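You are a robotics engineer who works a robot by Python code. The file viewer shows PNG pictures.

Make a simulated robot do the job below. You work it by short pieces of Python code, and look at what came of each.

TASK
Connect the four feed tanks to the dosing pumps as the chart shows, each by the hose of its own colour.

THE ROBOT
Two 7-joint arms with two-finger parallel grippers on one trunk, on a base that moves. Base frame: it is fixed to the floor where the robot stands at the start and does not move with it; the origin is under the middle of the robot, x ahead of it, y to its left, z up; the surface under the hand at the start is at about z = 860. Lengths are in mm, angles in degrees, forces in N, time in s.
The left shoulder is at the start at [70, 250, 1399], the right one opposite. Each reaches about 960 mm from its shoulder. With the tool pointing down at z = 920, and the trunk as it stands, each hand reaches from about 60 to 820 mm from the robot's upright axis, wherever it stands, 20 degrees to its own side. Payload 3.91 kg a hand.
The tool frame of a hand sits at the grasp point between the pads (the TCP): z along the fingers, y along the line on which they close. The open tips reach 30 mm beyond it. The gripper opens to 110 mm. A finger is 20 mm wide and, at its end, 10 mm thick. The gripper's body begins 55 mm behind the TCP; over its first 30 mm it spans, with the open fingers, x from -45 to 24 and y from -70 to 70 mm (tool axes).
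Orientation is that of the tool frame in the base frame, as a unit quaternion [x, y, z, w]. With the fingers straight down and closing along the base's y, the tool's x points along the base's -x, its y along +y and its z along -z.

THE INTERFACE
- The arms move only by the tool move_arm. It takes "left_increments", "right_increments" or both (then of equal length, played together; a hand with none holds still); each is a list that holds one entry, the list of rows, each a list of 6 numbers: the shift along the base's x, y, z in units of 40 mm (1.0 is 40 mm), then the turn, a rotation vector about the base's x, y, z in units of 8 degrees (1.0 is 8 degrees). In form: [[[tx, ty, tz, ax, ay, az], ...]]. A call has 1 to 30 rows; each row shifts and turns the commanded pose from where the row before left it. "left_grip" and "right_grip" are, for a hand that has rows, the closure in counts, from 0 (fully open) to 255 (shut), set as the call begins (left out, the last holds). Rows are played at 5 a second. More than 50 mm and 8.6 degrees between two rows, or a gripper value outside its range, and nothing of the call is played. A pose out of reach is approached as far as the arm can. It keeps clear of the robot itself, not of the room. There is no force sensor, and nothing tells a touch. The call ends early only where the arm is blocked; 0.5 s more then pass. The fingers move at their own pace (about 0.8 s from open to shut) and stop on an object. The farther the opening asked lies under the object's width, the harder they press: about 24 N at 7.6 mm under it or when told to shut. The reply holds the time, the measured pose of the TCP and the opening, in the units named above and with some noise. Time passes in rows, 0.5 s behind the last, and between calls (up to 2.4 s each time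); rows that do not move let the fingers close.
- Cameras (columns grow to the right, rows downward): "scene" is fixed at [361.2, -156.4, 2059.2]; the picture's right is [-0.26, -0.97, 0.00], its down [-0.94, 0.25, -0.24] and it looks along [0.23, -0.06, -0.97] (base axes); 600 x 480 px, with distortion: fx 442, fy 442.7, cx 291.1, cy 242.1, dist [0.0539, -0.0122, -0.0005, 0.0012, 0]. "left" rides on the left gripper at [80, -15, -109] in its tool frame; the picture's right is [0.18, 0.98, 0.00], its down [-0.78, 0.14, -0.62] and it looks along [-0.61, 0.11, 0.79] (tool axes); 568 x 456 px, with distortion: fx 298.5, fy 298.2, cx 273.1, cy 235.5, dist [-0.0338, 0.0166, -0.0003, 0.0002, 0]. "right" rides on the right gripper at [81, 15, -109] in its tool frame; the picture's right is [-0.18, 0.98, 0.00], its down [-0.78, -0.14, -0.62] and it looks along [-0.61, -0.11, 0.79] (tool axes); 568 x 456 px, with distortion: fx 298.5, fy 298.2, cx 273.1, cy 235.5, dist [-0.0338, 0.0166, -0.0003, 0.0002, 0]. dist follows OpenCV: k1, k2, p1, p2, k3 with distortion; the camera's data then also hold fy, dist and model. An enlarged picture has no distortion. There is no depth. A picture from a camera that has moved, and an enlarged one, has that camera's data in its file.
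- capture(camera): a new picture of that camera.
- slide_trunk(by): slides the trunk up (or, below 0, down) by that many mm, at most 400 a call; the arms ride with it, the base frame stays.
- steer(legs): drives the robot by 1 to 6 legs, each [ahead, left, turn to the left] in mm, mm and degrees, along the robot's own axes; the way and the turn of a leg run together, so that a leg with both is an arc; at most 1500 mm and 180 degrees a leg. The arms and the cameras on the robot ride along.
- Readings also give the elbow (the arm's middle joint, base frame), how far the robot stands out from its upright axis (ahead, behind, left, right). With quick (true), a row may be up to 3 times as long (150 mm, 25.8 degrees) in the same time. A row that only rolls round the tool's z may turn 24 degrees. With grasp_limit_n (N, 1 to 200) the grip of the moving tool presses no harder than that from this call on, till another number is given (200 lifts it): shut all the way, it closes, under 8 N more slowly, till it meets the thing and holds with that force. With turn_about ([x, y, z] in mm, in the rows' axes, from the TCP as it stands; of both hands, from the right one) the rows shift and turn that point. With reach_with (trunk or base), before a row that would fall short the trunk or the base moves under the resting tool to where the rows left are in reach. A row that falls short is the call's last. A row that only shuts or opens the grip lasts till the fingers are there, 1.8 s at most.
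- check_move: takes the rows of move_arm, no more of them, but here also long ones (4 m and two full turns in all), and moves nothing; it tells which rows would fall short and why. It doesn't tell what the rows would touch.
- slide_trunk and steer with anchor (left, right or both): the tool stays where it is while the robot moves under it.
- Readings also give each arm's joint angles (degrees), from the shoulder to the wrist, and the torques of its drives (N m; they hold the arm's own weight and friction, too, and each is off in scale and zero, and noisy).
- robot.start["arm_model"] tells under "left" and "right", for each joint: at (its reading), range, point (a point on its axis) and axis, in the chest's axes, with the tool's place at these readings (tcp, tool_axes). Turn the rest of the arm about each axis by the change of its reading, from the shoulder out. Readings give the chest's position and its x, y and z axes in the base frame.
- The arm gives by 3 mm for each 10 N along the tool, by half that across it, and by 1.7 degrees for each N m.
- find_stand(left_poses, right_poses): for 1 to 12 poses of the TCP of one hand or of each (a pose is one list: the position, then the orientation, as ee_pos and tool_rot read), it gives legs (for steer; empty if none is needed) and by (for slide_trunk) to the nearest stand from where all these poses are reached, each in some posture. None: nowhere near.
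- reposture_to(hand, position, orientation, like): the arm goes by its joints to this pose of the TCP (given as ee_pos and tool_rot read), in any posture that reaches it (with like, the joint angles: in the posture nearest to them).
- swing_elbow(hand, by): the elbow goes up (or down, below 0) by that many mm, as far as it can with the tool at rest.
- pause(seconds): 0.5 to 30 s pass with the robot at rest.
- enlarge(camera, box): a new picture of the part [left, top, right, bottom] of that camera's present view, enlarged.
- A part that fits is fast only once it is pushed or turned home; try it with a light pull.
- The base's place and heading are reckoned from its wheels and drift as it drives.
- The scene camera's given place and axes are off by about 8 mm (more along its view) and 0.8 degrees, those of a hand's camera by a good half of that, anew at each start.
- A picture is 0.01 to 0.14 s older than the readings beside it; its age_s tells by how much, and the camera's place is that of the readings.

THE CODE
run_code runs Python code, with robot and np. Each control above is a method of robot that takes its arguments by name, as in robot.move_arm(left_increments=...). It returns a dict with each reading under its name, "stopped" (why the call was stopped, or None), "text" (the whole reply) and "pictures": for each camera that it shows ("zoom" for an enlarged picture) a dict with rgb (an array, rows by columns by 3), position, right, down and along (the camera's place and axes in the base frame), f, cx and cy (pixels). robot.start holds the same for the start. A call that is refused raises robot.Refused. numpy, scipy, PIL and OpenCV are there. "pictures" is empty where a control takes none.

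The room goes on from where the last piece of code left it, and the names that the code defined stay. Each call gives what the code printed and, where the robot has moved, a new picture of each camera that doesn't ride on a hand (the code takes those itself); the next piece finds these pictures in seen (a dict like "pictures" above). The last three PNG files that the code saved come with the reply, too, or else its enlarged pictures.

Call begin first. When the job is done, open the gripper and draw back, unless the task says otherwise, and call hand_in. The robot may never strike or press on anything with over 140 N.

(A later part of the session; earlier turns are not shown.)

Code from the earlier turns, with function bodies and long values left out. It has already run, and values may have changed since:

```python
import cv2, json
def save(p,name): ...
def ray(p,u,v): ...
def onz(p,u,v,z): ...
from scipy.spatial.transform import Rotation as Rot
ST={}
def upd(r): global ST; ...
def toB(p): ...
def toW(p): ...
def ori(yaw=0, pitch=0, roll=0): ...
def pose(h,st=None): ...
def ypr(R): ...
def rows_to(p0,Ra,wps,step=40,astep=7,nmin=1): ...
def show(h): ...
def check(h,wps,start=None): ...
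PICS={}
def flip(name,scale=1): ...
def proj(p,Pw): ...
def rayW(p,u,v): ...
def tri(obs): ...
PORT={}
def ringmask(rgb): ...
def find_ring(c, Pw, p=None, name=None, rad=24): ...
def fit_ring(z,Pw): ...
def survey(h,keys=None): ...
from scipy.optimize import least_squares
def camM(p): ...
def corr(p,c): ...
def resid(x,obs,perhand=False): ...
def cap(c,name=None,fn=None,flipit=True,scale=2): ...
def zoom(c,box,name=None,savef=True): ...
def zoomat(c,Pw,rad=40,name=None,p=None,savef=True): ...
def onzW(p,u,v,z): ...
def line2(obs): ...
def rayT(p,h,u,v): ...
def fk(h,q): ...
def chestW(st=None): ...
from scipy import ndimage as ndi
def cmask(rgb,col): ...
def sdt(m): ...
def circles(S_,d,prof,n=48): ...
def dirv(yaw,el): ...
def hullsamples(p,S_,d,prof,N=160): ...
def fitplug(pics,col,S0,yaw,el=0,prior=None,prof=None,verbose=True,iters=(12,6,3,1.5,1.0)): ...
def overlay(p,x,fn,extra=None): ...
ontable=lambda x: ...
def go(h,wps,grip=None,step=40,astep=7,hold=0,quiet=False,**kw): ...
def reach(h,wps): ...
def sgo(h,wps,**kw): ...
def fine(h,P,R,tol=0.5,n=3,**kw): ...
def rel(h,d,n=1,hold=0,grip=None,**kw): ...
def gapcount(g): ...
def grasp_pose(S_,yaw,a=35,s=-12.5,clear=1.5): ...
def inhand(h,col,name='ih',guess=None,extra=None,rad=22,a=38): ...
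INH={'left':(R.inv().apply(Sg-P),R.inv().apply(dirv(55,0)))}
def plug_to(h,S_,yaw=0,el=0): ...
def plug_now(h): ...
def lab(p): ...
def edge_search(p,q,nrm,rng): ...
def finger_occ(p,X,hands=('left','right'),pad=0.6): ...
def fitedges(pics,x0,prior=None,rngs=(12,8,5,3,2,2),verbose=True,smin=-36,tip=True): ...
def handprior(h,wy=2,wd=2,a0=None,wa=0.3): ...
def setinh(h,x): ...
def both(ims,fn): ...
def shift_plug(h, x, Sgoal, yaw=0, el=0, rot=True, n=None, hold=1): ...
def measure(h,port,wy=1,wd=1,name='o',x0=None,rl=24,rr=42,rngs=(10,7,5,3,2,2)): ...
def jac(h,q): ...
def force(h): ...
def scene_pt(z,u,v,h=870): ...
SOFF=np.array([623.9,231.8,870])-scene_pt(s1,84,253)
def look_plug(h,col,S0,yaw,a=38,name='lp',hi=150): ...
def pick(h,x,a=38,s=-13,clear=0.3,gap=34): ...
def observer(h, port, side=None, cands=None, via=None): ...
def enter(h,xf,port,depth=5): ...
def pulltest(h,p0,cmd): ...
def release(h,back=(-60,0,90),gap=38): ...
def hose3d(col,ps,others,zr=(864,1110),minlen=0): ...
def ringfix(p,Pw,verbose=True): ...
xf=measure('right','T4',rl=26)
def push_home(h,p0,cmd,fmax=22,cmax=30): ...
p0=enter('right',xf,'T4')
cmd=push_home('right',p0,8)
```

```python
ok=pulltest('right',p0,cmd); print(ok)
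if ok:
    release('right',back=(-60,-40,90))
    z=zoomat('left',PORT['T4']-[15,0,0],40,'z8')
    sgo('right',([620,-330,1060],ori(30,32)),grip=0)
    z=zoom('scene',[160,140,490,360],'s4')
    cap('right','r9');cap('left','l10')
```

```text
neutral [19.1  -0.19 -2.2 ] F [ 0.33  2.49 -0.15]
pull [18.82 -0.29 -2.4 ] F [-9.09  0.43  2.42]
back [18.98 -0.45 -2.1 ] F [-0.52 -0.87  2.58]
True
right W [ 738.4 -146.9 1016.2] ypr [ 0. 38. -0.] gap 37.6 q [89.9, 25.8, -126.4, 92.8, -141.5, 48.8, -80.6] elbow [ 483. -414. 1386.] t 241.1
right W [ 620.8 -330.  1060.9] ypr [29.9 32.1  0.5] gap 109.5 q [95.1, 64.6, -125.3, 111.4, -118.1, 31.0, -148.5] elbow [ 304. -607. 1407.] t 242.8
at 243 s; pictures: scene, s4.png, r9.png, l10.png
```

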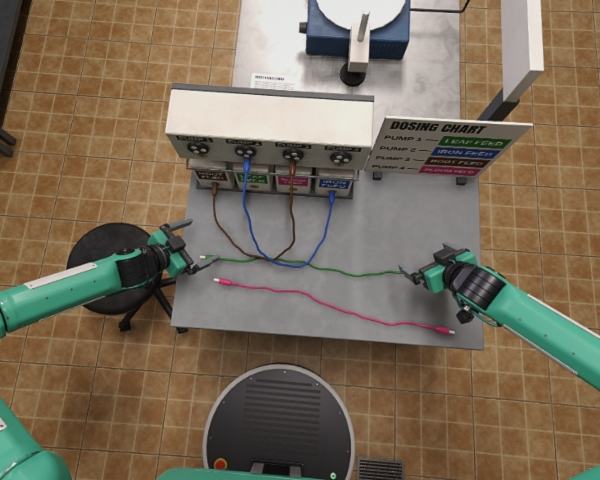

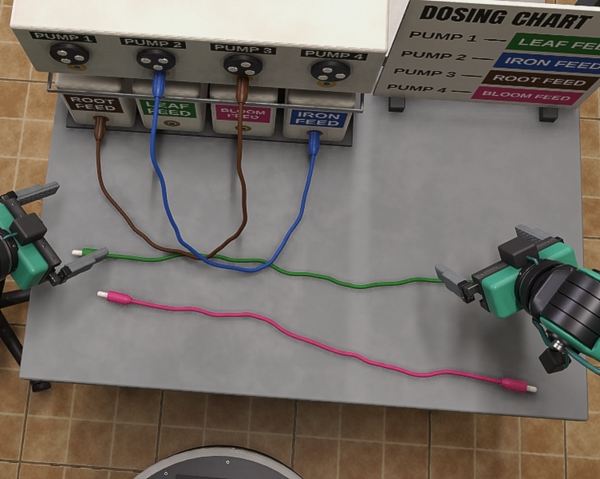

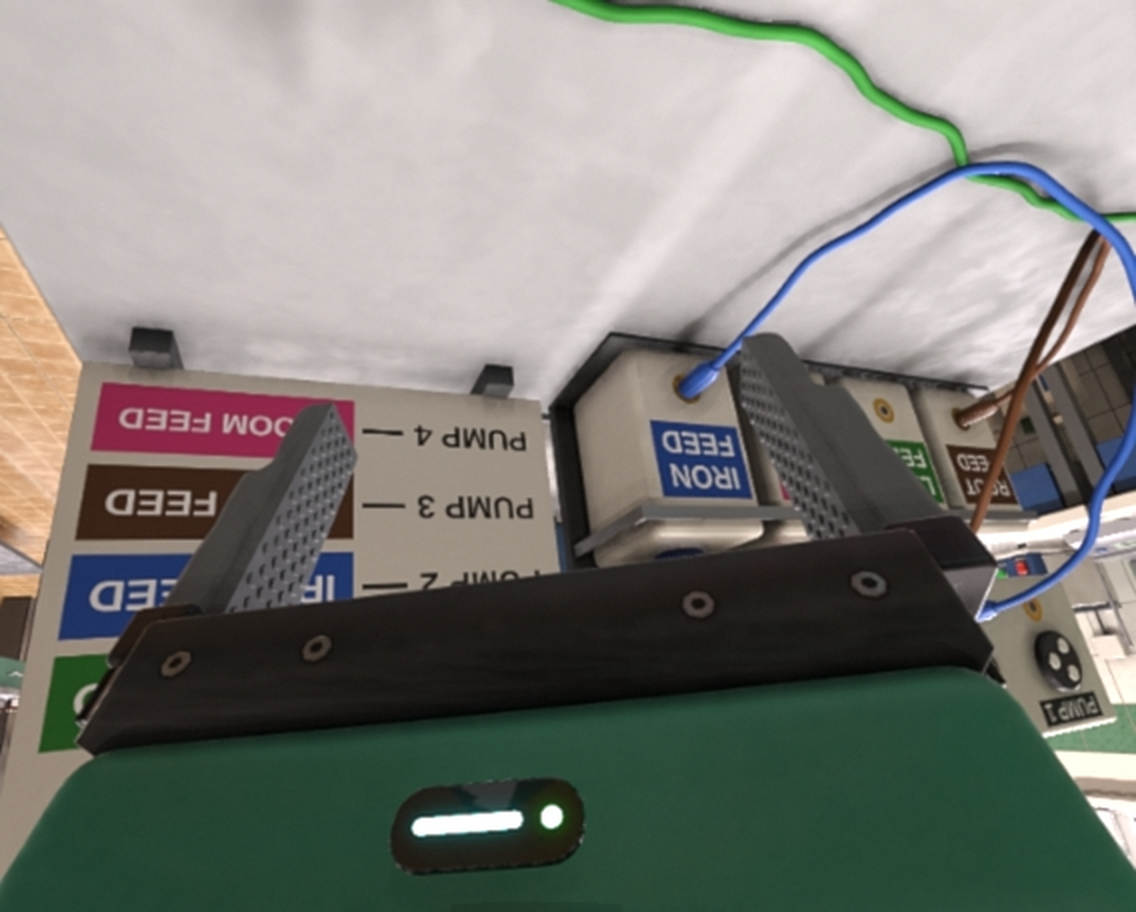

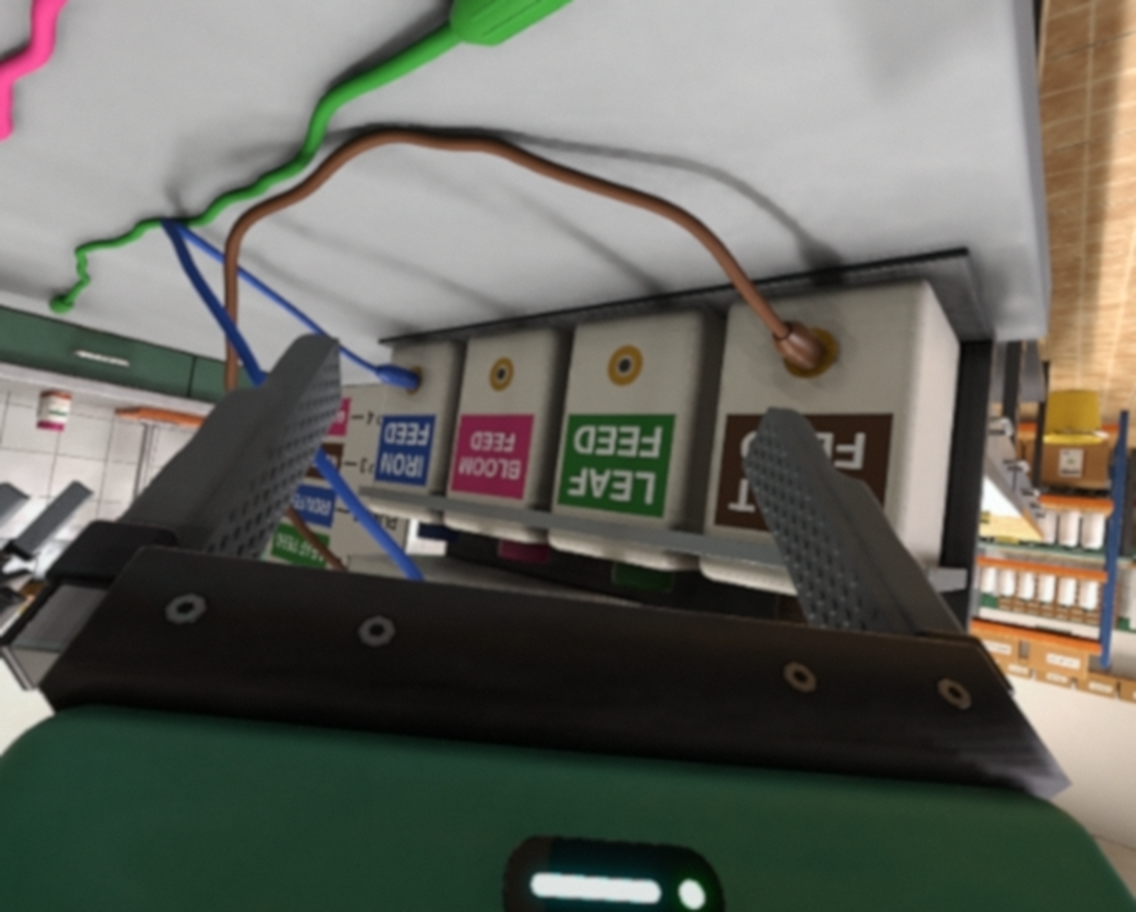

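```python
s4=PICS['s4']
def trace(ps,uvs,col,others):
    Ds=[(p,ndi.distance_transform_edt(~cmask(p['rgb'],col))) for p in others]; out=[]
    for uv,z0 in uvs:
        zs=np.arange(max(864,z0-60),min(1095,z0+60),2.); Pp=np.array([onzW(ps,*uv,z_) for z_ in zs])+(SOFF+[1,-3,0])*((2059-zs)/1190)[:,None]
        o=[np.minimum(12,ndi.map_coordinates(D,proj(p,Pp)[:,::-1].T,order=1,cval=99)) for p,D in Ds]
        k=(sum(o)+abs(zs-z0)*0.02).argmin(); out.append(Pp[k]); print(col,uv,Pp[k].round(),[a[k].round(1) for a in o])
    return np.array(out)
BL=trace(s4,[((156,120),1075),((153,150),1050),((160,195),1010),((172,235),960),((195,258),920),((240,270),885),((270,262),870),((295,220),875),((306,180),890)],'blue',[PICS['r9'],PICS['l10']])
BR=trace(s4,[((240,130),1075),((240,165),1040),((244,200),990),((241,225),950),((222,245),910),((200,257),880),((170,247),868),((130,222),868),((105,190),885)],'brown',[PICS['r9'],PICS['l10']])
BL=np.r_[[[831,113.4,1088.4],[795,113.4,1088]],BL,[[795,-106,903],[831,-106,903]]]
BR=np.r_[[[831,3.6,1088.4],[795,3.6,1088]],BR,[[795,223,903],[831,223,903]]]
```

```text
blue (156, 120) [ 764.  111. 1081.] [np.float64(0.0), np.float64(12.0)]
blue (153, 150) [ 729.  114. 1062.] [np.float64(0.0), np.float64(12.0)]
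blue (160, 195) [ 684.  106. 1012.] [np.float64(0.0), np.float64(0.0)]
blue (172, 235) [648.  93. 934.] [np.float64(12.0), np.float64(0.0)]
blue (195, 258) [622.  59. 910.] [np.float64(0.0), np.float64(2.2)]
blue (240, 270) [613.  -6. 886.] [np.float64(0.5), np.float64(0.0)]
blue (270, 262) [632. -50. 870.] [np.float64(0.0), np.float64(0.0)]
blue (295, 220) [698. -83. 876.] [np.float64(0.6), np.float64(0.0)]
blue (306, 180) [756. -95. 892.] [np.float64(0.2), np.float64(2.8)]
brown (240, 130) [ 760.    3. 1075.] [np.float64(12.0), np.float64(12.0)]
brown (240, 165) [ 724.    1. 1042.] [np.float64(0.0), np.float64(0.0)]
brown (244, 200) [ 686.   -7. 1010.] [np.float64(0.0), np.float64(9.9)]
brown (241, 225) [661.  -5. 968.] [np.float64(0.0), np.float64(12.0)]
brown (222, 245) [641.  21. 922.] [np.float64(2.1), np.float64(0.5)]
brown (200, 257) [626.  53. 898.] [np.float64(1.7), np.float64(0.0)]
brown (170, 247) [644. 101. 868.] [np.float64(0.2), np.float64(0.2)]
brown (130, 222) [678. 165. 868.] [np.float64(0.0), np.float64(0.0)]
brown (105, 190) [723. 207. 878.] [np.float64(0.0), np.float64(0.0)]
at 243 s; pictures: none, as the robot has not moved
```

```python
def dens(Pp,st=5):
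    o=[]
    for a,b_ in zip(Pp[:-1],Pp[1:]):
        n=max(1,int(np.linalg.norm(b_-a)/st)); o+=[a+(b_-a)*i/n for i in range(n)]
    return np.array(o)
HOS={'blue':dens(BL),'brown':dens(BR)}
def boxes(h,gap=16):
    cy=-15 if h=='left' else 15
    return dict(fing=([-10,-gap/2-15,-55],[10,gap/2+15,30]),body=([-45,-57,-85],[24,57,-55]),body2=([-40,-57,-135],[28,57,-85]),wrist=([-45,-45,-240],[45,45,-135]),cam=([65,cy-20,-140],[105,cy+20,-100]),arm=([30,cy-8,-150],[75,cy+8,-120]))
def clear(h,P,R,gap=16):
    out={}
    for k,(lo,hi) in boxes(h,gap).items():
        lo=np.array(lo,float);hi=np.array(hi,float)
        for c,H in HOS.items():
            q=R.inv().apply(H-P); d=np.linalg.norm(np.maximum(0,np.maximum(lo-q,q-hi)),axis=1).min()-3
            if d<out.get(c,(1e9,))[0]: out[c]=(round(float(d)),k)
        cs=P+R.apply(np.array([[a,b_,c_] for a in (lo[0],hi[0]) for b_ in (lo[1],hi[1]) for c_ in (lo[2],hi[2])]))
        if k!='fing':
            for nm,d in [('table',cs[:,2].min()-862),('face',828-cs[:,0].max())]:
                if d<out.get(nm,(1e9,))[0]: out[nm]=(round(float(d)),k)
    return out
def plug_to(h,S_,yaw=0,el=0,roll=0):
    s_,d=INH[h]; a=np.degrees(np.arctan2(d[2],-d[0])); dy=np.degrees(np.arcsin(d[1]))
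    R_=Rot.from_euler('ZYX',[yaw,-el,roll],degrees=True)*ori(-dy,a); return np.array(S_,float)-R_.apply(s_),R_
for hh in ('left','right'): INH[hh]=(np.array([-9.,0,39]),np.array([-0.788,0,0.616]))
for rl in (-35,-42,-48,-55):
    for S_ in ([831,113.4,903],[806,113.4,903],[800,160,950]):
        print('T2',rl,S_,clear('left',*plug_to('left',S_,roll=rl)))
for rl in (35,42,48,55):
    for S_ in ([831,3.6,903],[806,3.6,903],[800,-45,950]):
        print('T3',rl,S_,clear('right',*plug_to('right',S_,roll=rl)))
print(clear('left',*grasp_pose([626.6,232.8,870],90,38,s=-14),gap=34), clear('left',*grasp_pose([585,255,870],85,38,s=-14),gap=34))
```

```text
T2 -35 [831, 113.4, 903] {'blue': (8, 'cam'), 'brown': (32, 'body'), 'table': (52, 'body'), 'face': (27, 'body')}
T2 -35 [806, 113.4, 903] {'blue': (11, 'body2'), 'brown': (36, 'body'), 'table': (52, 'body'), 'face': (52, 'body')}
T2 -35 [800, 160, 950] {'blue': (34, 'body'), 'brown': (53, 'fing'), 'table': (99, 'body'), 'face': (58, 'body')}
T2 -42 [831, 113.4, 903] {'blue': (14, 'cam'), 'brown': (24, 'body'), 'table': (43, 'body'), 'face': (27, 'body')}
T2 -42 [806, 113.4, 903] {'blue': (22, 'body2'), 'brown': (27, 'body'), 'table': (43, 'body'), 'face': (52, 'body')}
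T2 -42 [800, 160, 950] {'blue': (42, 'body'), 'brown': (52, 'fing'), 'table': (90, 'body'), 'face': (58, 'body')}
T2 -48 [831, 113.4, 903] {'blue': (20, 'cam'), 'brown': (15, 'body'), 'table': (35, 'body'), 'face': (27, 'body')}
T2 -48 [806, 113.4, 903] {'blue': (31, 'cam'), 'brown': (20, 'body'), 'table': (35, 'body'), 'face': (52, 'body')}
T2 -48 [800, 160, 950] {'blue': (50, 'body'), 'brown': (51, 'fing'), 'table': (82, 'body'), 'face': (58, 'body')}
T2 -55 [831, 113.4, 903] {'blue': (26, 'cam'), 'brown': (3, 'body'), 'table': (25, 'body'), 'face': (27, 'body')}
T2 -55 [806, 113.4, 903] {'blue': (36, 'cam'), 'brown': (10, 'body'), 'table': (25, 'body'), 'face': (52, 'body')}
T2 -55 [800, 160, 950] {'blue': (60, 'body'), 'brown': (50, 'fing'), 'table': (72, 'body'), 'face': (58, 'body')}
T3 35 [831, 3.6, 903] {'blue': (29, 'body'), 'brown': (-3, 'cam'), 'table': (52, 'body'), 'face': (27, 'body')}
T3 35 [806, 3.6, 903] {'blue': (31, 'body'), 'brown': (-3, 'body2'), 'table': (52, 'body'), 'face': (52, 'body')}
T3 35 [800, -45, 950] {'blue': (50, 'fing'), 'brown': (25, 'body'), 'table': (99, 'body'), 'face': (58, 'body')}
T3 42 [831, 3.6, 903] {'blue': (21, 'body'), 'brown': (-3, 'cam'), 'table': (43, 'body'), 'face': (27, 'body')}
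T3 42 [806, 3.6, 903] {'blue': (23, 'body'), 'brown': (5, 'cam'), 'table': (43, 'body'), 'face': (52, 'body')}
T3 42 [800, -45, 950] {'blue': (51, 'fing'), 'brown': (34, 'body'), 'table': (90, 'body'), 'face': (58, 'body')}
T3 48 [831, 3.6, 903] {'blue': (14, 'body'), 'brown': (1, 'cam'), 'table': (35, 'body'), 'face': (27, 'body')}
T3 48 [806, 3.6, 903] {'blue': (16, 'body'), 'brown': (10, 'cam'), 'table': (35, 'body'), 'face': (52, 'body')}
T3 48 [800, -45, 950] {'blue': (50, 'fing'), 'brown': (42, 'body'), 'table': (82, 'body'), 'face': (58, 'body')}
T3 55 [831, 3.6, 903] {'blue': (3, 'body'), 'brown': (7, 'cam'), 'table': (25, 'body'), 'face': (27, 'body')}
T3 55 [806, 3.6, 903] {'blue': (7, 'body'), 'brown': (17, 'cam'), 'table': (25, 'body'), 'face': (52, 'body')}
T3 55 [800, -45, 950] {'blue': (48, 'fing'), 'brown': (51, 'body'), 'table': (72, 'body'), 'face': (58, 'body')}
{'blue': (-3, 'body2'), 'brown': (7, 'cam'), 'table': (46, 'cam'), 'face': (144, 'body')} {'blue': (18, 'cam'), 'brown': (29, 'cam'), 'table': (46, 'cam'), 'face': (189, 'body')}
at 243 s; pictures: none, as the robot has not moved
```

```python
sgo('left',[([620,260,1020],ori(10,20)),([620,245,1000],ori(85,3))],grip=gapcount(50),hold=2)
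z=zoomat('left',[626,225,870],50,savef=False)
ont=lambda x:[(x[2]-869.6)*10,x[4]*5]
xg=fitplug([z],'green',[626.6,232.8,870],90,prior=ont,iters=(40,20,10,5,2.5,1.5)); overlay(z,xg,'o.png')
def tipdrag(h,x,dvec,dyaw=0):
    d=dirv(x[3],0); R=ori(x[3],0); tipc=x[:3]+13*d; tipc[2]=864.0; P=tipc+[0,0,30]
    print(clear(h,P,R,20))
    sgo(h,(P+[0,0,25],R),grip=gapcount(20),step=20,hold=2)
    fine(h,P+[0,0,10],R,n=2); fine(h,P,R,n=2,tol=0.8)
    rel(h,[0,0,0],grip=gapcount(3.5),hold=2); show(h)
    assert ST[h+'_finger_gap']>5
    R2=ori(x[3]+dyaw,0); P2=P+np.array(dvec)
    assert go(h,[(P+[0,0,5],R),(P2+[0,0,5],R2),(P2+[0,0,1],R2)],step=8,astep=3,hold=1)
    rel(h,[0,0,0],grip=gapcount(20),hold=2)
    rel(h,[0,0,40],n=4,hold=1)
    return P2-[0,0,24]-13*dirv(x[3]+dyaw,0),x[3]+dyaw
Sg,yg=tipdrag('left',xg,[-40,22,0],-5)
z=zoom('scene',[160,140,490,360],'s5')
```

```text
left W [ 621.4  245.8 1000.6] ypr [85.   3.2 -0.2] gap 50.3 q [65.4, 45.9, -87.2, 98.6, -111.7, 80.3, -39.7] elbow [ 392.  523. 1278.] t 248.2
fit green [624.34 234.9  869.68  89.25  -0.09] inl 0.86 med 0.39
{'blue': (40, 'cam'), 'brown': (69, 'fing'), 'table': (87, 'body'), 'face': (146, 'body2')}
left W [622.7 248.7 921.5] ypr [89.2 -0.1  0.2] gap 19.1 q [58.6, 43.3, -87.6, 90.0, -113.6, 71.1, -40.1] elbow [ 384.  507. 1240.] t 249.7
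left W [623.3 248.6 905.1] ypr [89.2  0.  -0.2] gap 19.1 q [57.4, 42.5, -88.0, 88.3, -114.6, 69.4, -40.4] elbow [ 385.  502. 1233.] t 251.2
left W [623.5 248.2 894.5] ypr [89.2 -0.1 -0.2] gap 19.1 q [56.8, 41.9, -88.2, 86.9, -114.9, 68.6, -40.9] elbow [ 386.  501. 1226.] t 252.3
left W [624.  249.4 893.9] ypr [89.2 -0.1 -0.1] gap 7.2 q [56.8, 42.0, -88.2, 86.9, -114.8, 68.6, -41.0] elbow [ 386.  501. 1226.] t 253.3
left W [586.1 270.6 896.1] ypr [84.5 -0.1  0.1] gap 7.2 q [55.4, 47.6, -89.3, 94.3, -116.5, 67.5, -43.1] elbow [ 361.  528. 1239.] t 255.4
at 258 s; pictures: scene, o.png, s5.png
```

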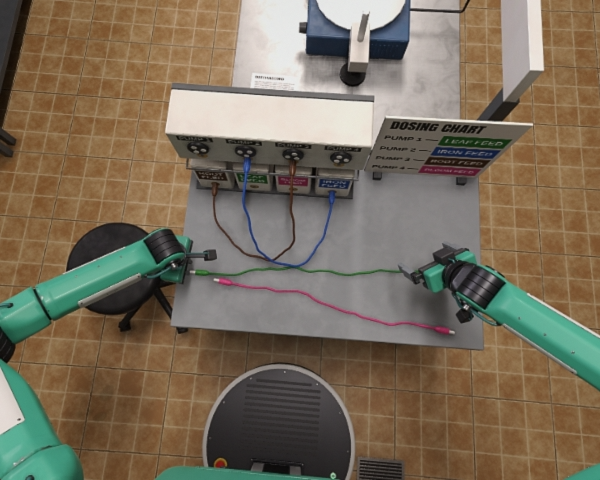

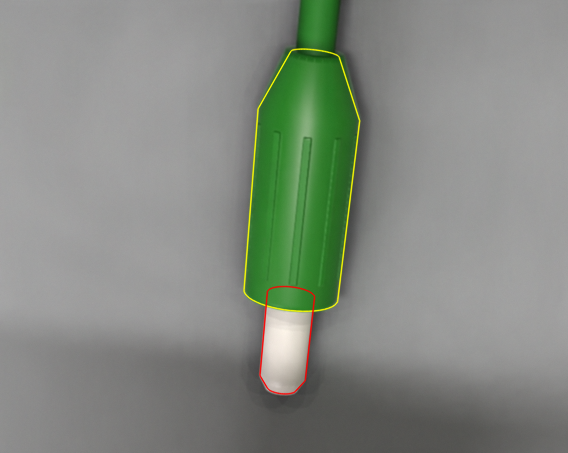

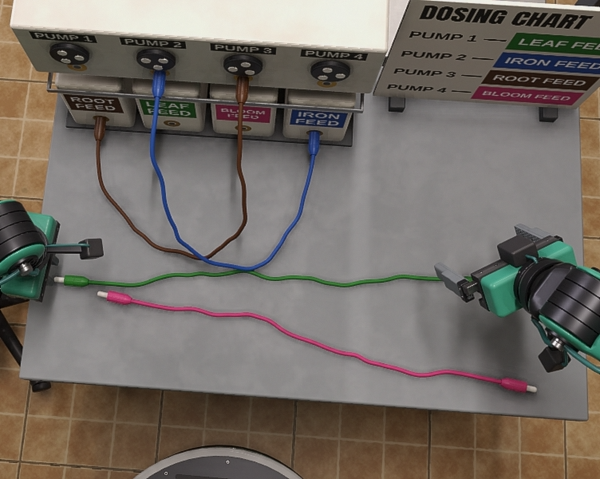

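```python
xg=look_plug('left','green',Sg,yg,hi=130)
print(clear('left',*grasp_pose(xg[:3],xg[3],38,s=-14),gap=34))
```

```text
left W [ 582.8  248.6 1004.3] ypr [84.1  4.7 -0. ] gap 42.3 q [64.5, 48.7, -88.3, 105.8, -114.3, 81.7, -35.7] elbow [ 379.  536. 1282.] t 259.0
fit green [582.32 256.2  870.25  89.52  -0.02] inl 0.90 med 0.43
 edge fit [582.35 256.26 870.23  89.41   0.21] [(129, 0.29), (45, 0.14)]
left W [583.1 222.2 947.1] ypr [89.6 38.2 -0.3] gap 42.3 q [65.2, 28.8, -102.2, 92.1, -126.9, 104.2, -18.2] elbow [ 450.  422. 1247.] t 260.6
 edge fit [582.33 256.96 868.76  89.43   1.16] [(129, 0.38), (46, 0.25), (127, 1.54), (26, 0.99)]
{'blue': (10, 'cam'), 'brown': (24, 'cam'), 'table': (46, 'cam'), 'face': (189, 'body')}
at 261 s; pictures: scene, lp.png
```

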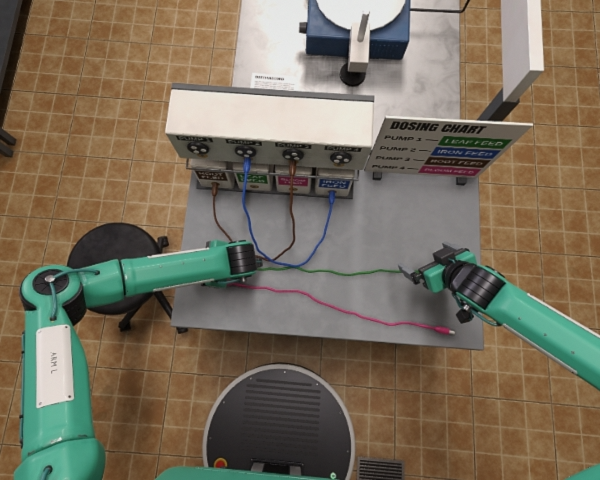

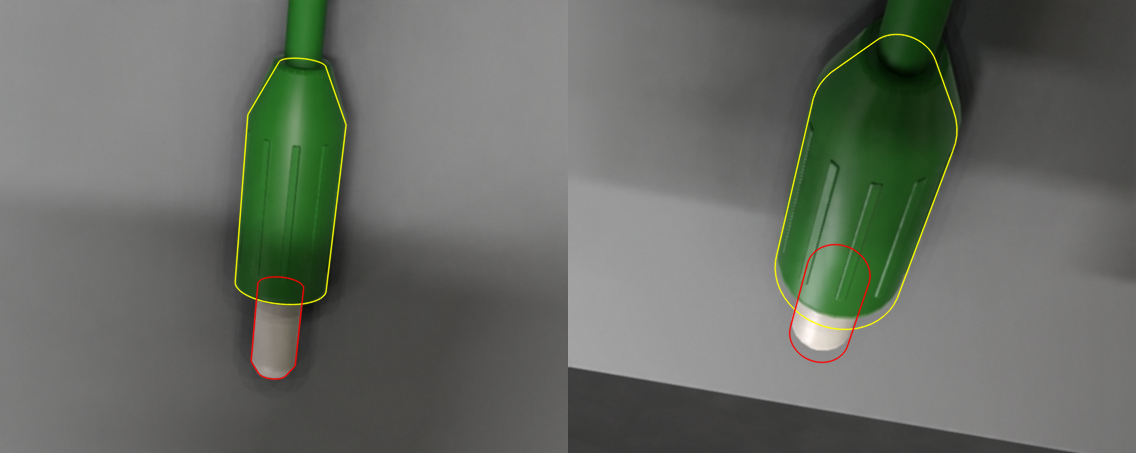

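```python
h='left'
pick(h,xg,s=-14,gap=30,clear=-0.4)
def pathclear(h,wps,gap=16):
    p0,Ra=pose(h); worst={}
    for i,(p1,Rb) in enumerate(wps):
        rv=(Rb*Ra.inv()).as_rotvec()
        for f in np.linspace(0.1,1,10):
            c=clear(h,p0+(p1-p0)*f,Rot.from_rotvec(rv*f)*Ra,gap)
            for k,v in c.items():
                if v[0]<worst.get(k,(1e9,))[0]: worst[k]=v+(round(i+f,1),)
        p0,Ra=p1,Rb
    print(worst)
wp=[plug_to(h,[585,265,915],86),plug_to(h,[680,270,965],55,roll=-12),plug_to(h,[760,220,975],18,roll=-35),plug_to(h,[795,165,955],0,roll=-45),plug_to(h,[800,113.4,903],0,roll=-45)]
pathclear(h,wp); print(reach(h,wp+[plug_to(h,[836,113.4,903],0,roll=-45)]))
```

```text
left W [582.7 225.4 896.3] ypr [89.5 38.1 -0.2] gap 30.0 q [61.7, 26.8, -103.9, 86.1, -129.3, 99.2, -18.9] elbow [ 447.  409. 1221.] t 262.8
left W [584.  225.2 891.1] ypr [89.7 38.1  0.1] gap 30.0 q [61.4, 26.3, -104.1, 85.2, -129.4, 98.8, -19.0] elbow [ 444.  404. 1223.] t 264.1
left W [583.9 225.3 890.8] ypr [89.6 38.3  0. ] gap 14.8 q [61.4, 26.2, -104.1, 85.1, -129.4, 98.9, -19.1] elbow [ 445.  405. 1220.] t 265.9
 in hand S [-11.18   1.75  36.95] d [-0.78 -0.    0.62] a 38.3
{'blue': (10, 'cam', np.float64(0.1)), 'brown': (21, 'body', np.float64(5.0)), 'table': (36, 'body', np.float64(5.0)), 'face': (59, 'body', np.float64(4.9))}
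True
at 266 s; pictures: scene
```

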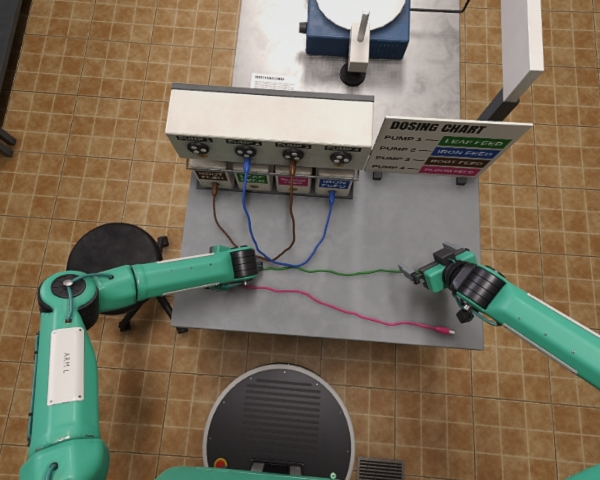

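```python
sgo(h,wp[:3],step=20,astep=4,hold=1)
sgo(h,wp[3:4],step=15,astep=3,hold=1)
cap('right','r10');cap('left','l11');
```

```text
left W [721.9 223.9 994.3] ypr [ 17.6  38.3 -35.1] gap 14.8 q [60.4, 49.0, -92.7, 97.6, -164.6, 35.2, -61.7] elbow [ 366.  534. 1264.] t 271.1
left W [765.8 179.8 970.2] ypr [  0.4  38.  -45.1] gap 14.8 q [65.4, 41.9, -101.2, 80.9, -143.7, 5.2, -81.6] elbow [ 406.  497. 1264.] t 273.2
at 273 s; pictures: scene, r10.png, l11.png
```

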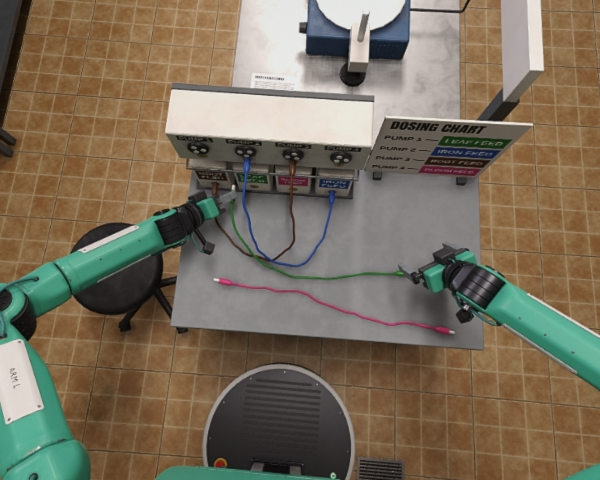

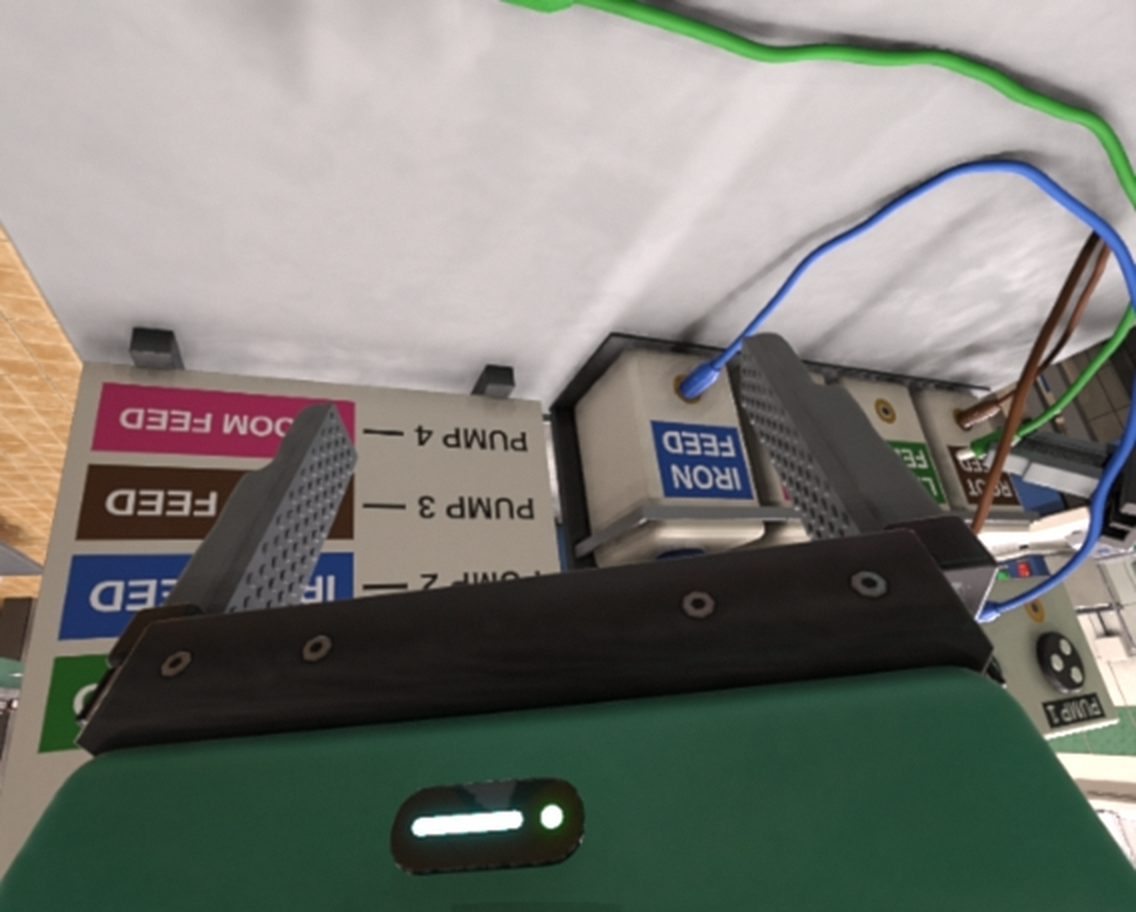

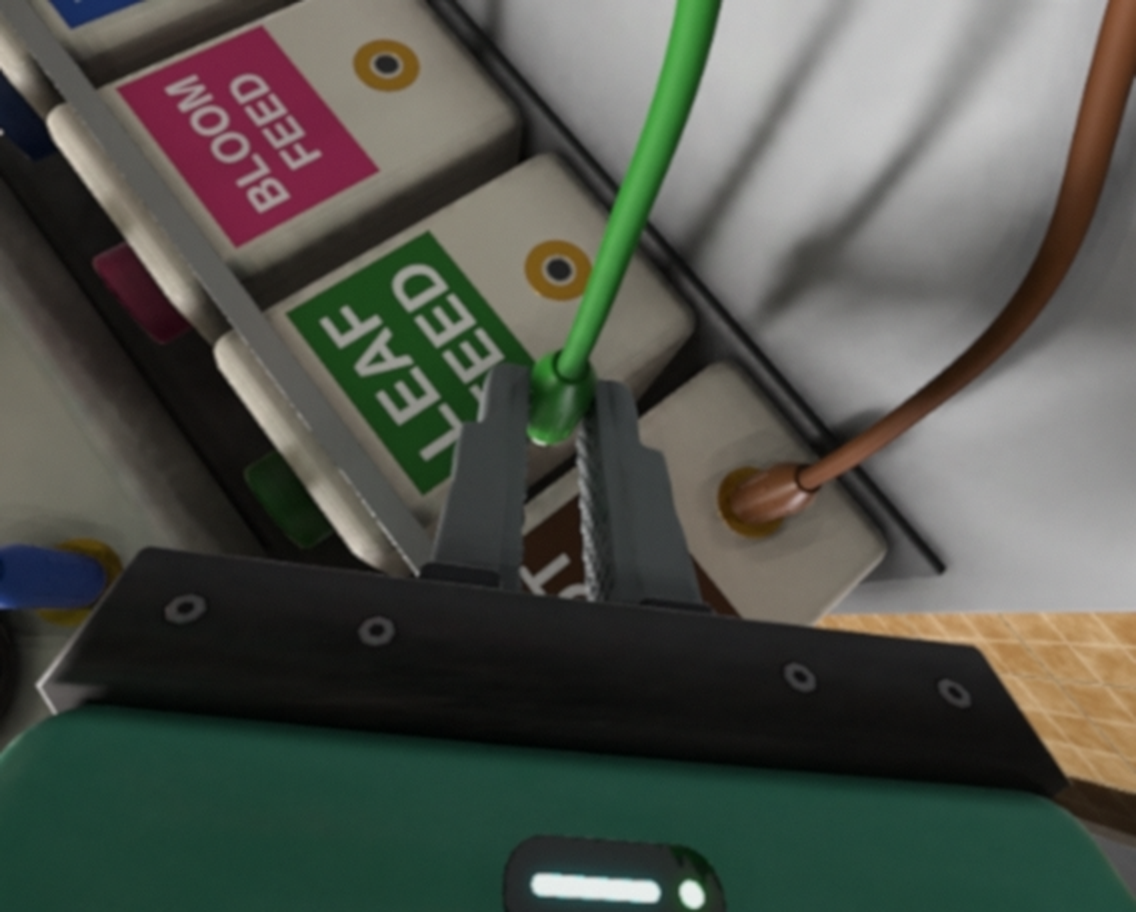

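```python
for yw,pt in [(70,42),(65,42),(60,42),(55,42)]:
    wo=[([680,-230,1020],ori(45,42)),([725,-110,975],ori(yw,pt))]
    if reach('right',wo): break
print(yw); pathclear('right',wo,110)
sgo('right',wo,hold=1)
sgo('left',wp[4:5],step=12,astep=3,hold=2)
cap('right','r11')
xf=measure('left','T2',rl=26); setinh('left',xf)
```

```text
70
Traceback (most recent call last):
  File "code63", line 5, in <module>
    print(yw); pathclear('right',wo,110)
               ~~~~~~~~~^^^^^^^^^^^^^^^^
  File "code61", line 9, in pathclear
    c=clear(h,p0+(p1-p0)*f,Rot.from_rotvec(rv*f)*Ra,gap)
                  ~~^~~
TypeError: unsupported operand type(s) for -: 'list' and 'list'
at 273 s; pictures: scene
```

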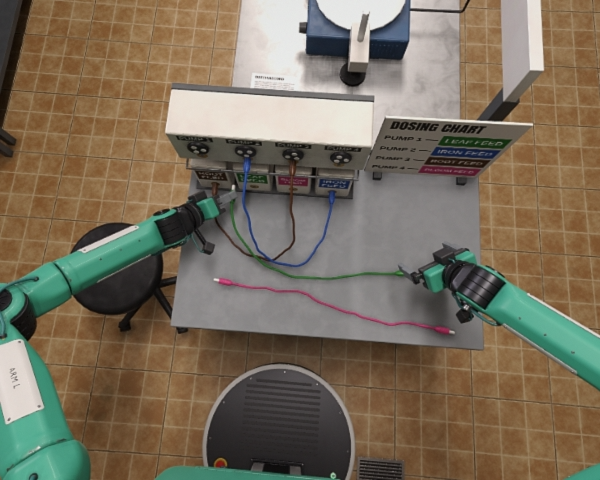

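```python
def pathclear(h,wps,gap=16):
    p0,Ra=pose(h); worst={}
    for i,(p1,Rb) in enumerate(wps):
        p1=np.array(p1,float); rv=(Rb*Ra.inv()).as_rotvec()
        for f in np.linspace(0.1,1,10):
            c=clear(h,p0+(p1-p0)*f,Rot.from_rotvec(rv*f)*Ra,gap)
            for k,v in c.items():
                if v[0]<worst.get(k,(1e9,))[0]: worst[k]=v+(round(float(i+f),1),)
        p0,Ra=p1,Rb
    print(worst); return min(v[0] for v in worst.values())
assert pathclear('right',wo,110)>20
sgo('right',wo,hold=1)
sgo('left',wp[4:5],step=12,astep=3,hold=2)
cap('right','r11')
xf=measure('left','T2',rl=26); setinh('left',xf)
```

```text
{'blue': (43, 'fing', 2.0), 'brown': (54, 'fing', 2.0), 'table': (117, 'cam', 2.0), 'face': (51, 'body', 2.0)}
right W [ 724.8 -111.   977.5] ypr [69.9 42.1 -0.4] gap 109.5 q [94.9, 19.8, -147.5, 78.9, -149.7, -16.3, -117.3] elbow [ 499. -381. 1407.] t 275.8
left W [769.3 129.3 917.5] ypr [ -0.5  38.5 -45. ] gap 14.8 q [56.5, 34.3, -92.8, 73.5, -144.1, 6.7, -88.3] elbow [ 403.  455. 1204.] t 278.5
 ring shift mm [0.77 0.28] n 59
 ring shift mm [ 1.36 -0.15] n 160
 edge fit [798.77 112.24 901.77   0.37   0.86] [(104, 0.77), (9, 0.86), (93, 0.6), (46, 0.58)]
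 tip minus port [-16.54  -1.06  -0.99]  shoulder gap 32.5
 in hand S [-8.83 -0.76 36.44] d [-0.8  -0.    0.61] a 37.3
at 279 s; pictures: scene, r11.png, o.png
```

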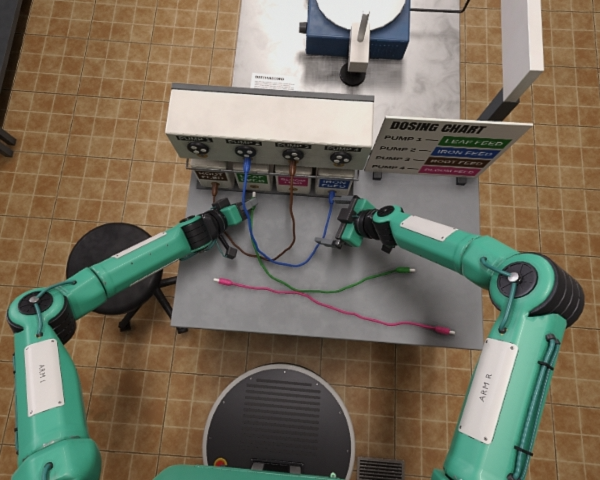

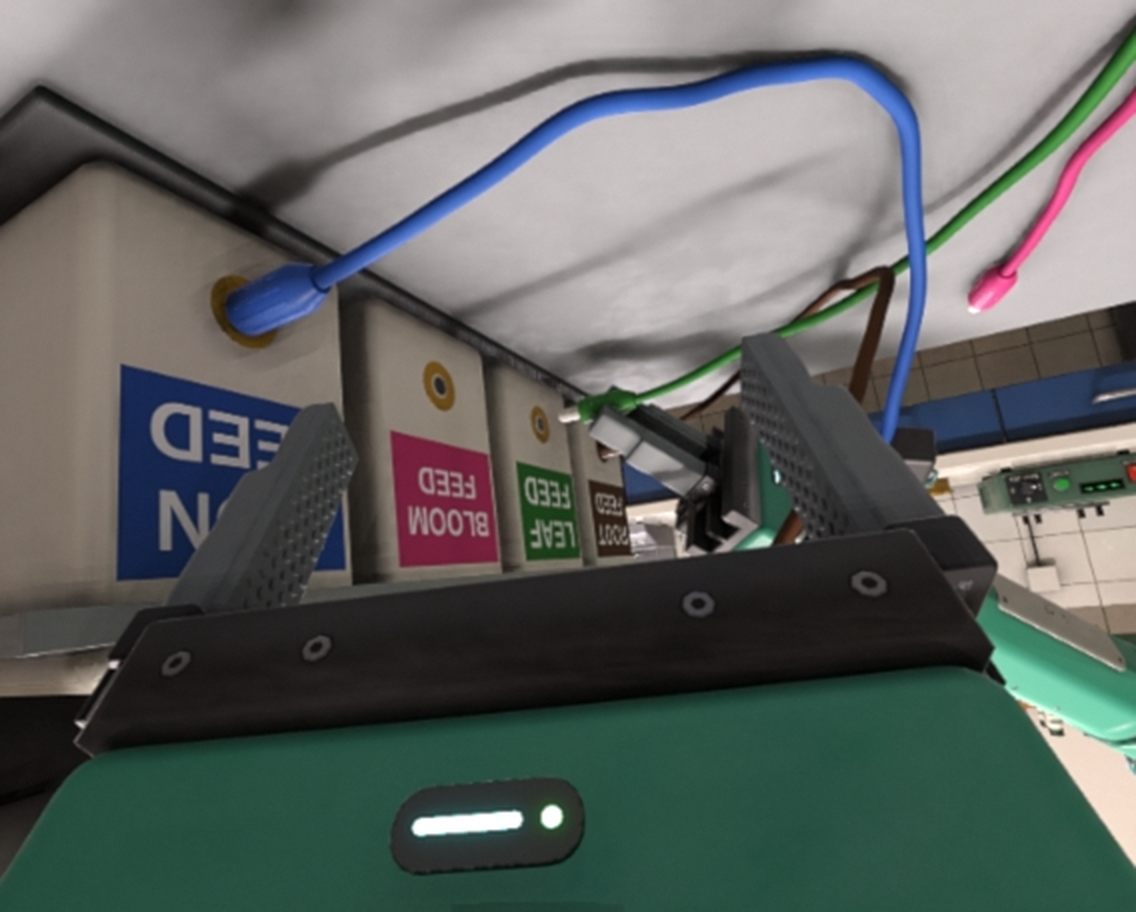

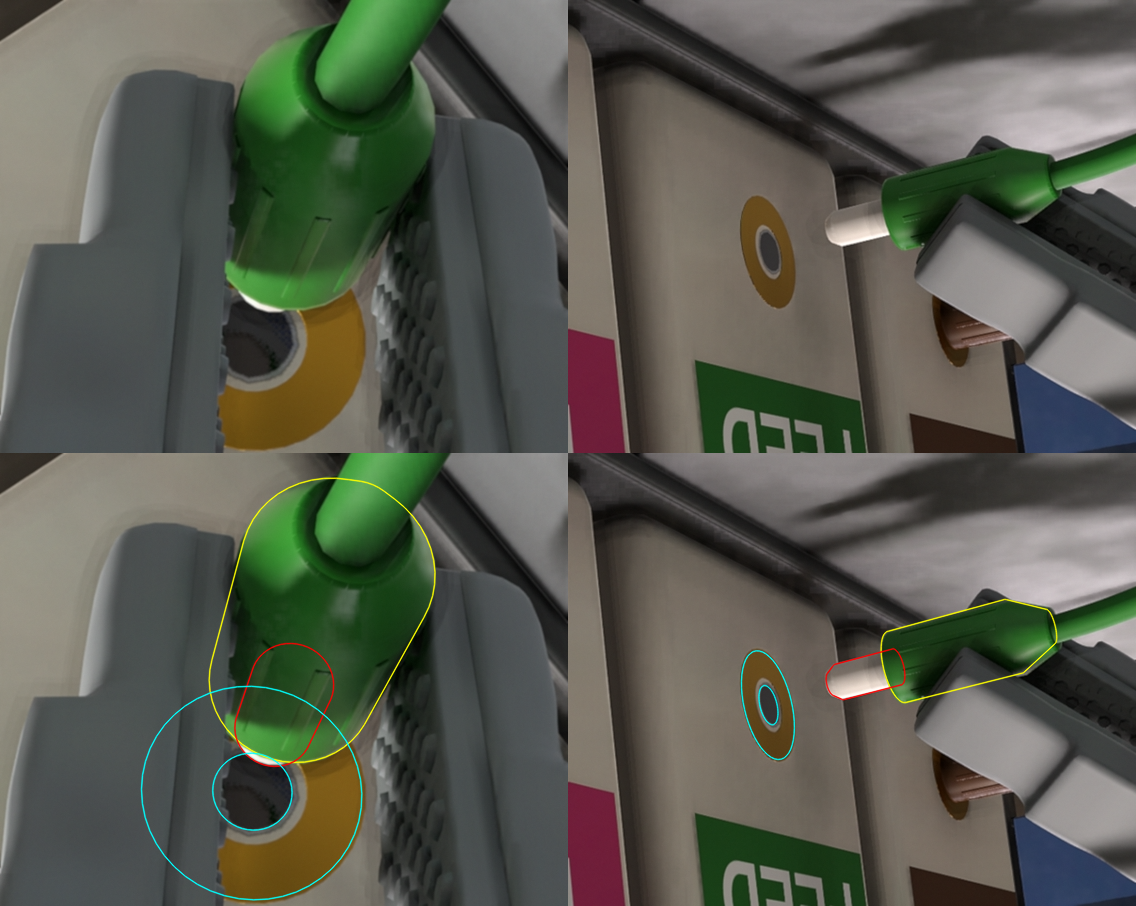

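```python
shift_plug('left',xf,PORT['T2']-[23,0,0],rot=False)
xf=measure('left','T2',rl=26); setinh('left',xf)
```

```text
left W [778.5 131.2 920.1] ypr [ -0.4  38.4 -45.1] gap 14.8 q [58.8, 33.5, -95.7, 71.8, -142.0, 5.2, -88.0] elbow [ 417.  453. 1215.] t 280.9
 ring shift mm [-0.38  1.91] n 44
 ring shift mm [ 1.42 -0.2 ] n 153
 edge fit [809.08 113.72 903.74  -0.11   0.03] [(104, 0.53), (9, 0.3), (95, 1.18), (45, 0.33)]
 tip minus port [-6.22  0.29  0.75]  shoulder gap 22.2
 in hand S [-9.33 -0.6  37.69] d [-0.79  0.    0.62] a 38.1
at 281 s; pictures: scene, o.png
```

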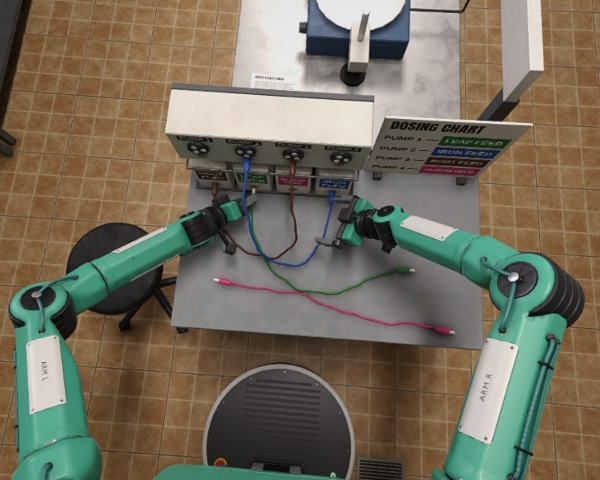

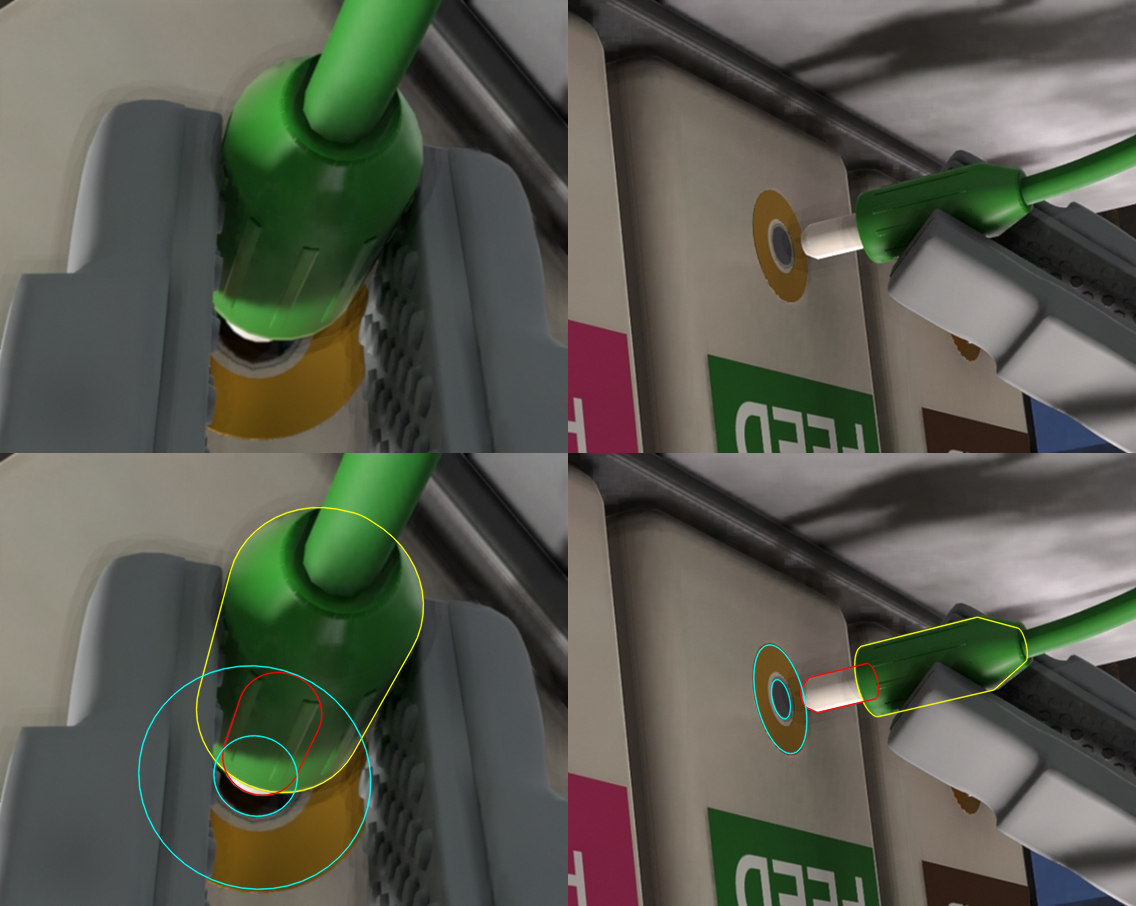

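```python
p0=enter('left',xf,'T2')
assert force('left')[0]<8
cmd=push_home('left',p0,8)
x2=measure('left','T2',rl=26)
```

```text
[782.71 130.96 920.  ]
[ 5.7  -0.58 -0.2 ] F [1.89 0.62 4.07]
cmd 12 [ 9.81 -0.85 -0.4 ] F [ 5.35 -1.07  2.95]
cmd 16 [12.47 -1.52 -1.3 ] F [ 9.22 -2.96  3.16]
cmd 18 [13.19 -0.22 -1.2 ] F [12.39 -2.3   2.28]
cmd 20 [13.57 -0.09 -1.4 ] F [14.83 -2.59 -0.46]
cmd 22 [14.51  0.24 -1.1 ] F [16.49 -2.13  0.41]
cmd 24 [17.87 -0.61 -1.7 ] F [15.4  -1.69 -2.96]
 ring shift mm [ 0.06 -0.67] n 31
 ring shift mm [-0.89 -1.15] n 87
 edge fit [830.28 113.53 903.12   0.41   1.02] [(102, 0.28), (93, 0.51)]
 tip minus port [14.97  0.25  0.41]  shoulder gap 1.0
at 293 s; pictures: scene, o.png
```

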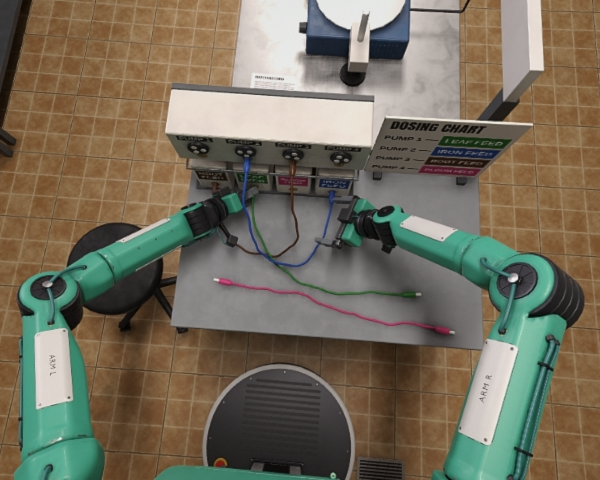

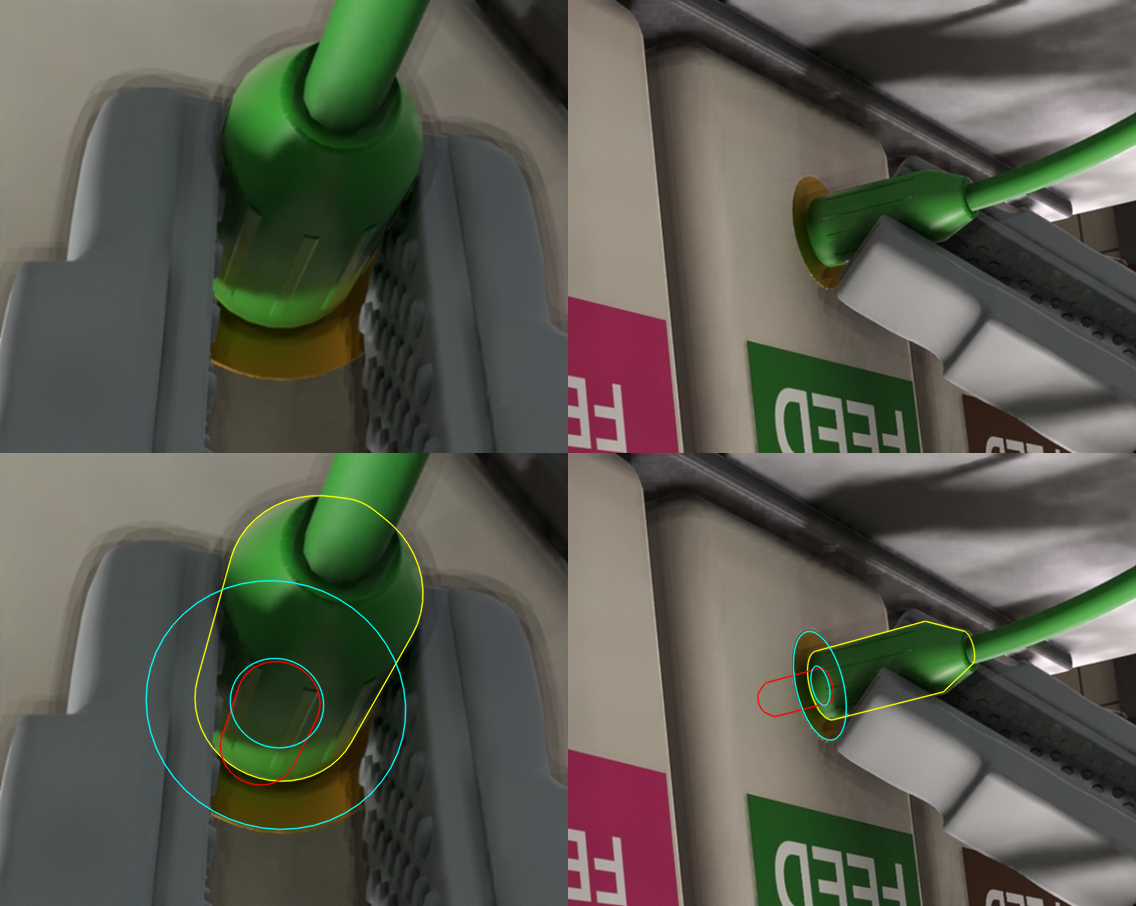

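```python
rel('left',[2,0,0],n=2,hold=1); cmd+=2; print(pose('left')[0]-p0,force('left'))
rel('left',[1.5,0,0],n=2,hold=1); cmd+=1.5; print(pose('left')[0]-p0,force('left'))
x2=measure('left','T2',rl=26,name='o1')
ok=pulltest('left',p0,cmd); print(ok)
x2=measure('left','T2',rl=26,name='o2')
```

```text
[18.94 -0.03 -2.2 ] [15.31 -2.02 -0.56]
[19.04 -0.   -2.2 ] [18.92 -2.39 -1.98]
 ring shift mm [-0.06  0.51] n 31
 ring shift mm [-0.89 -1.08] n 76
 edge fit [829.77 114.3  902.65   1.82  -0.86] [(105, 0.65), (91, 0.64)]
 tip minus port [14.46  1.41 -0.59]  shoulder gap 1.5
neutral [18.82 -0.29 -2.2 ] F [ 1.1  -0.48  4.64]
pull [15.12  0.02 -0.7 ] F [-10.16   1.38   7.67]
back [15.15  0.24 -0.6 ] F [4.06 0.5  3.82]
False
 ring shift mm [-0.34  1.55] n 32
 ring shift mm [-0.9 -1.3] n 123
 edge fit [828.72 113.55 903.2   -0.04   0.19] [(102, 0.31), (97, 0.45)]
 tip minus port [13.42  0.14  0.26]  shoulder gap 2.6
at 301 s; pictures: scene, o1.png, o2.png
```

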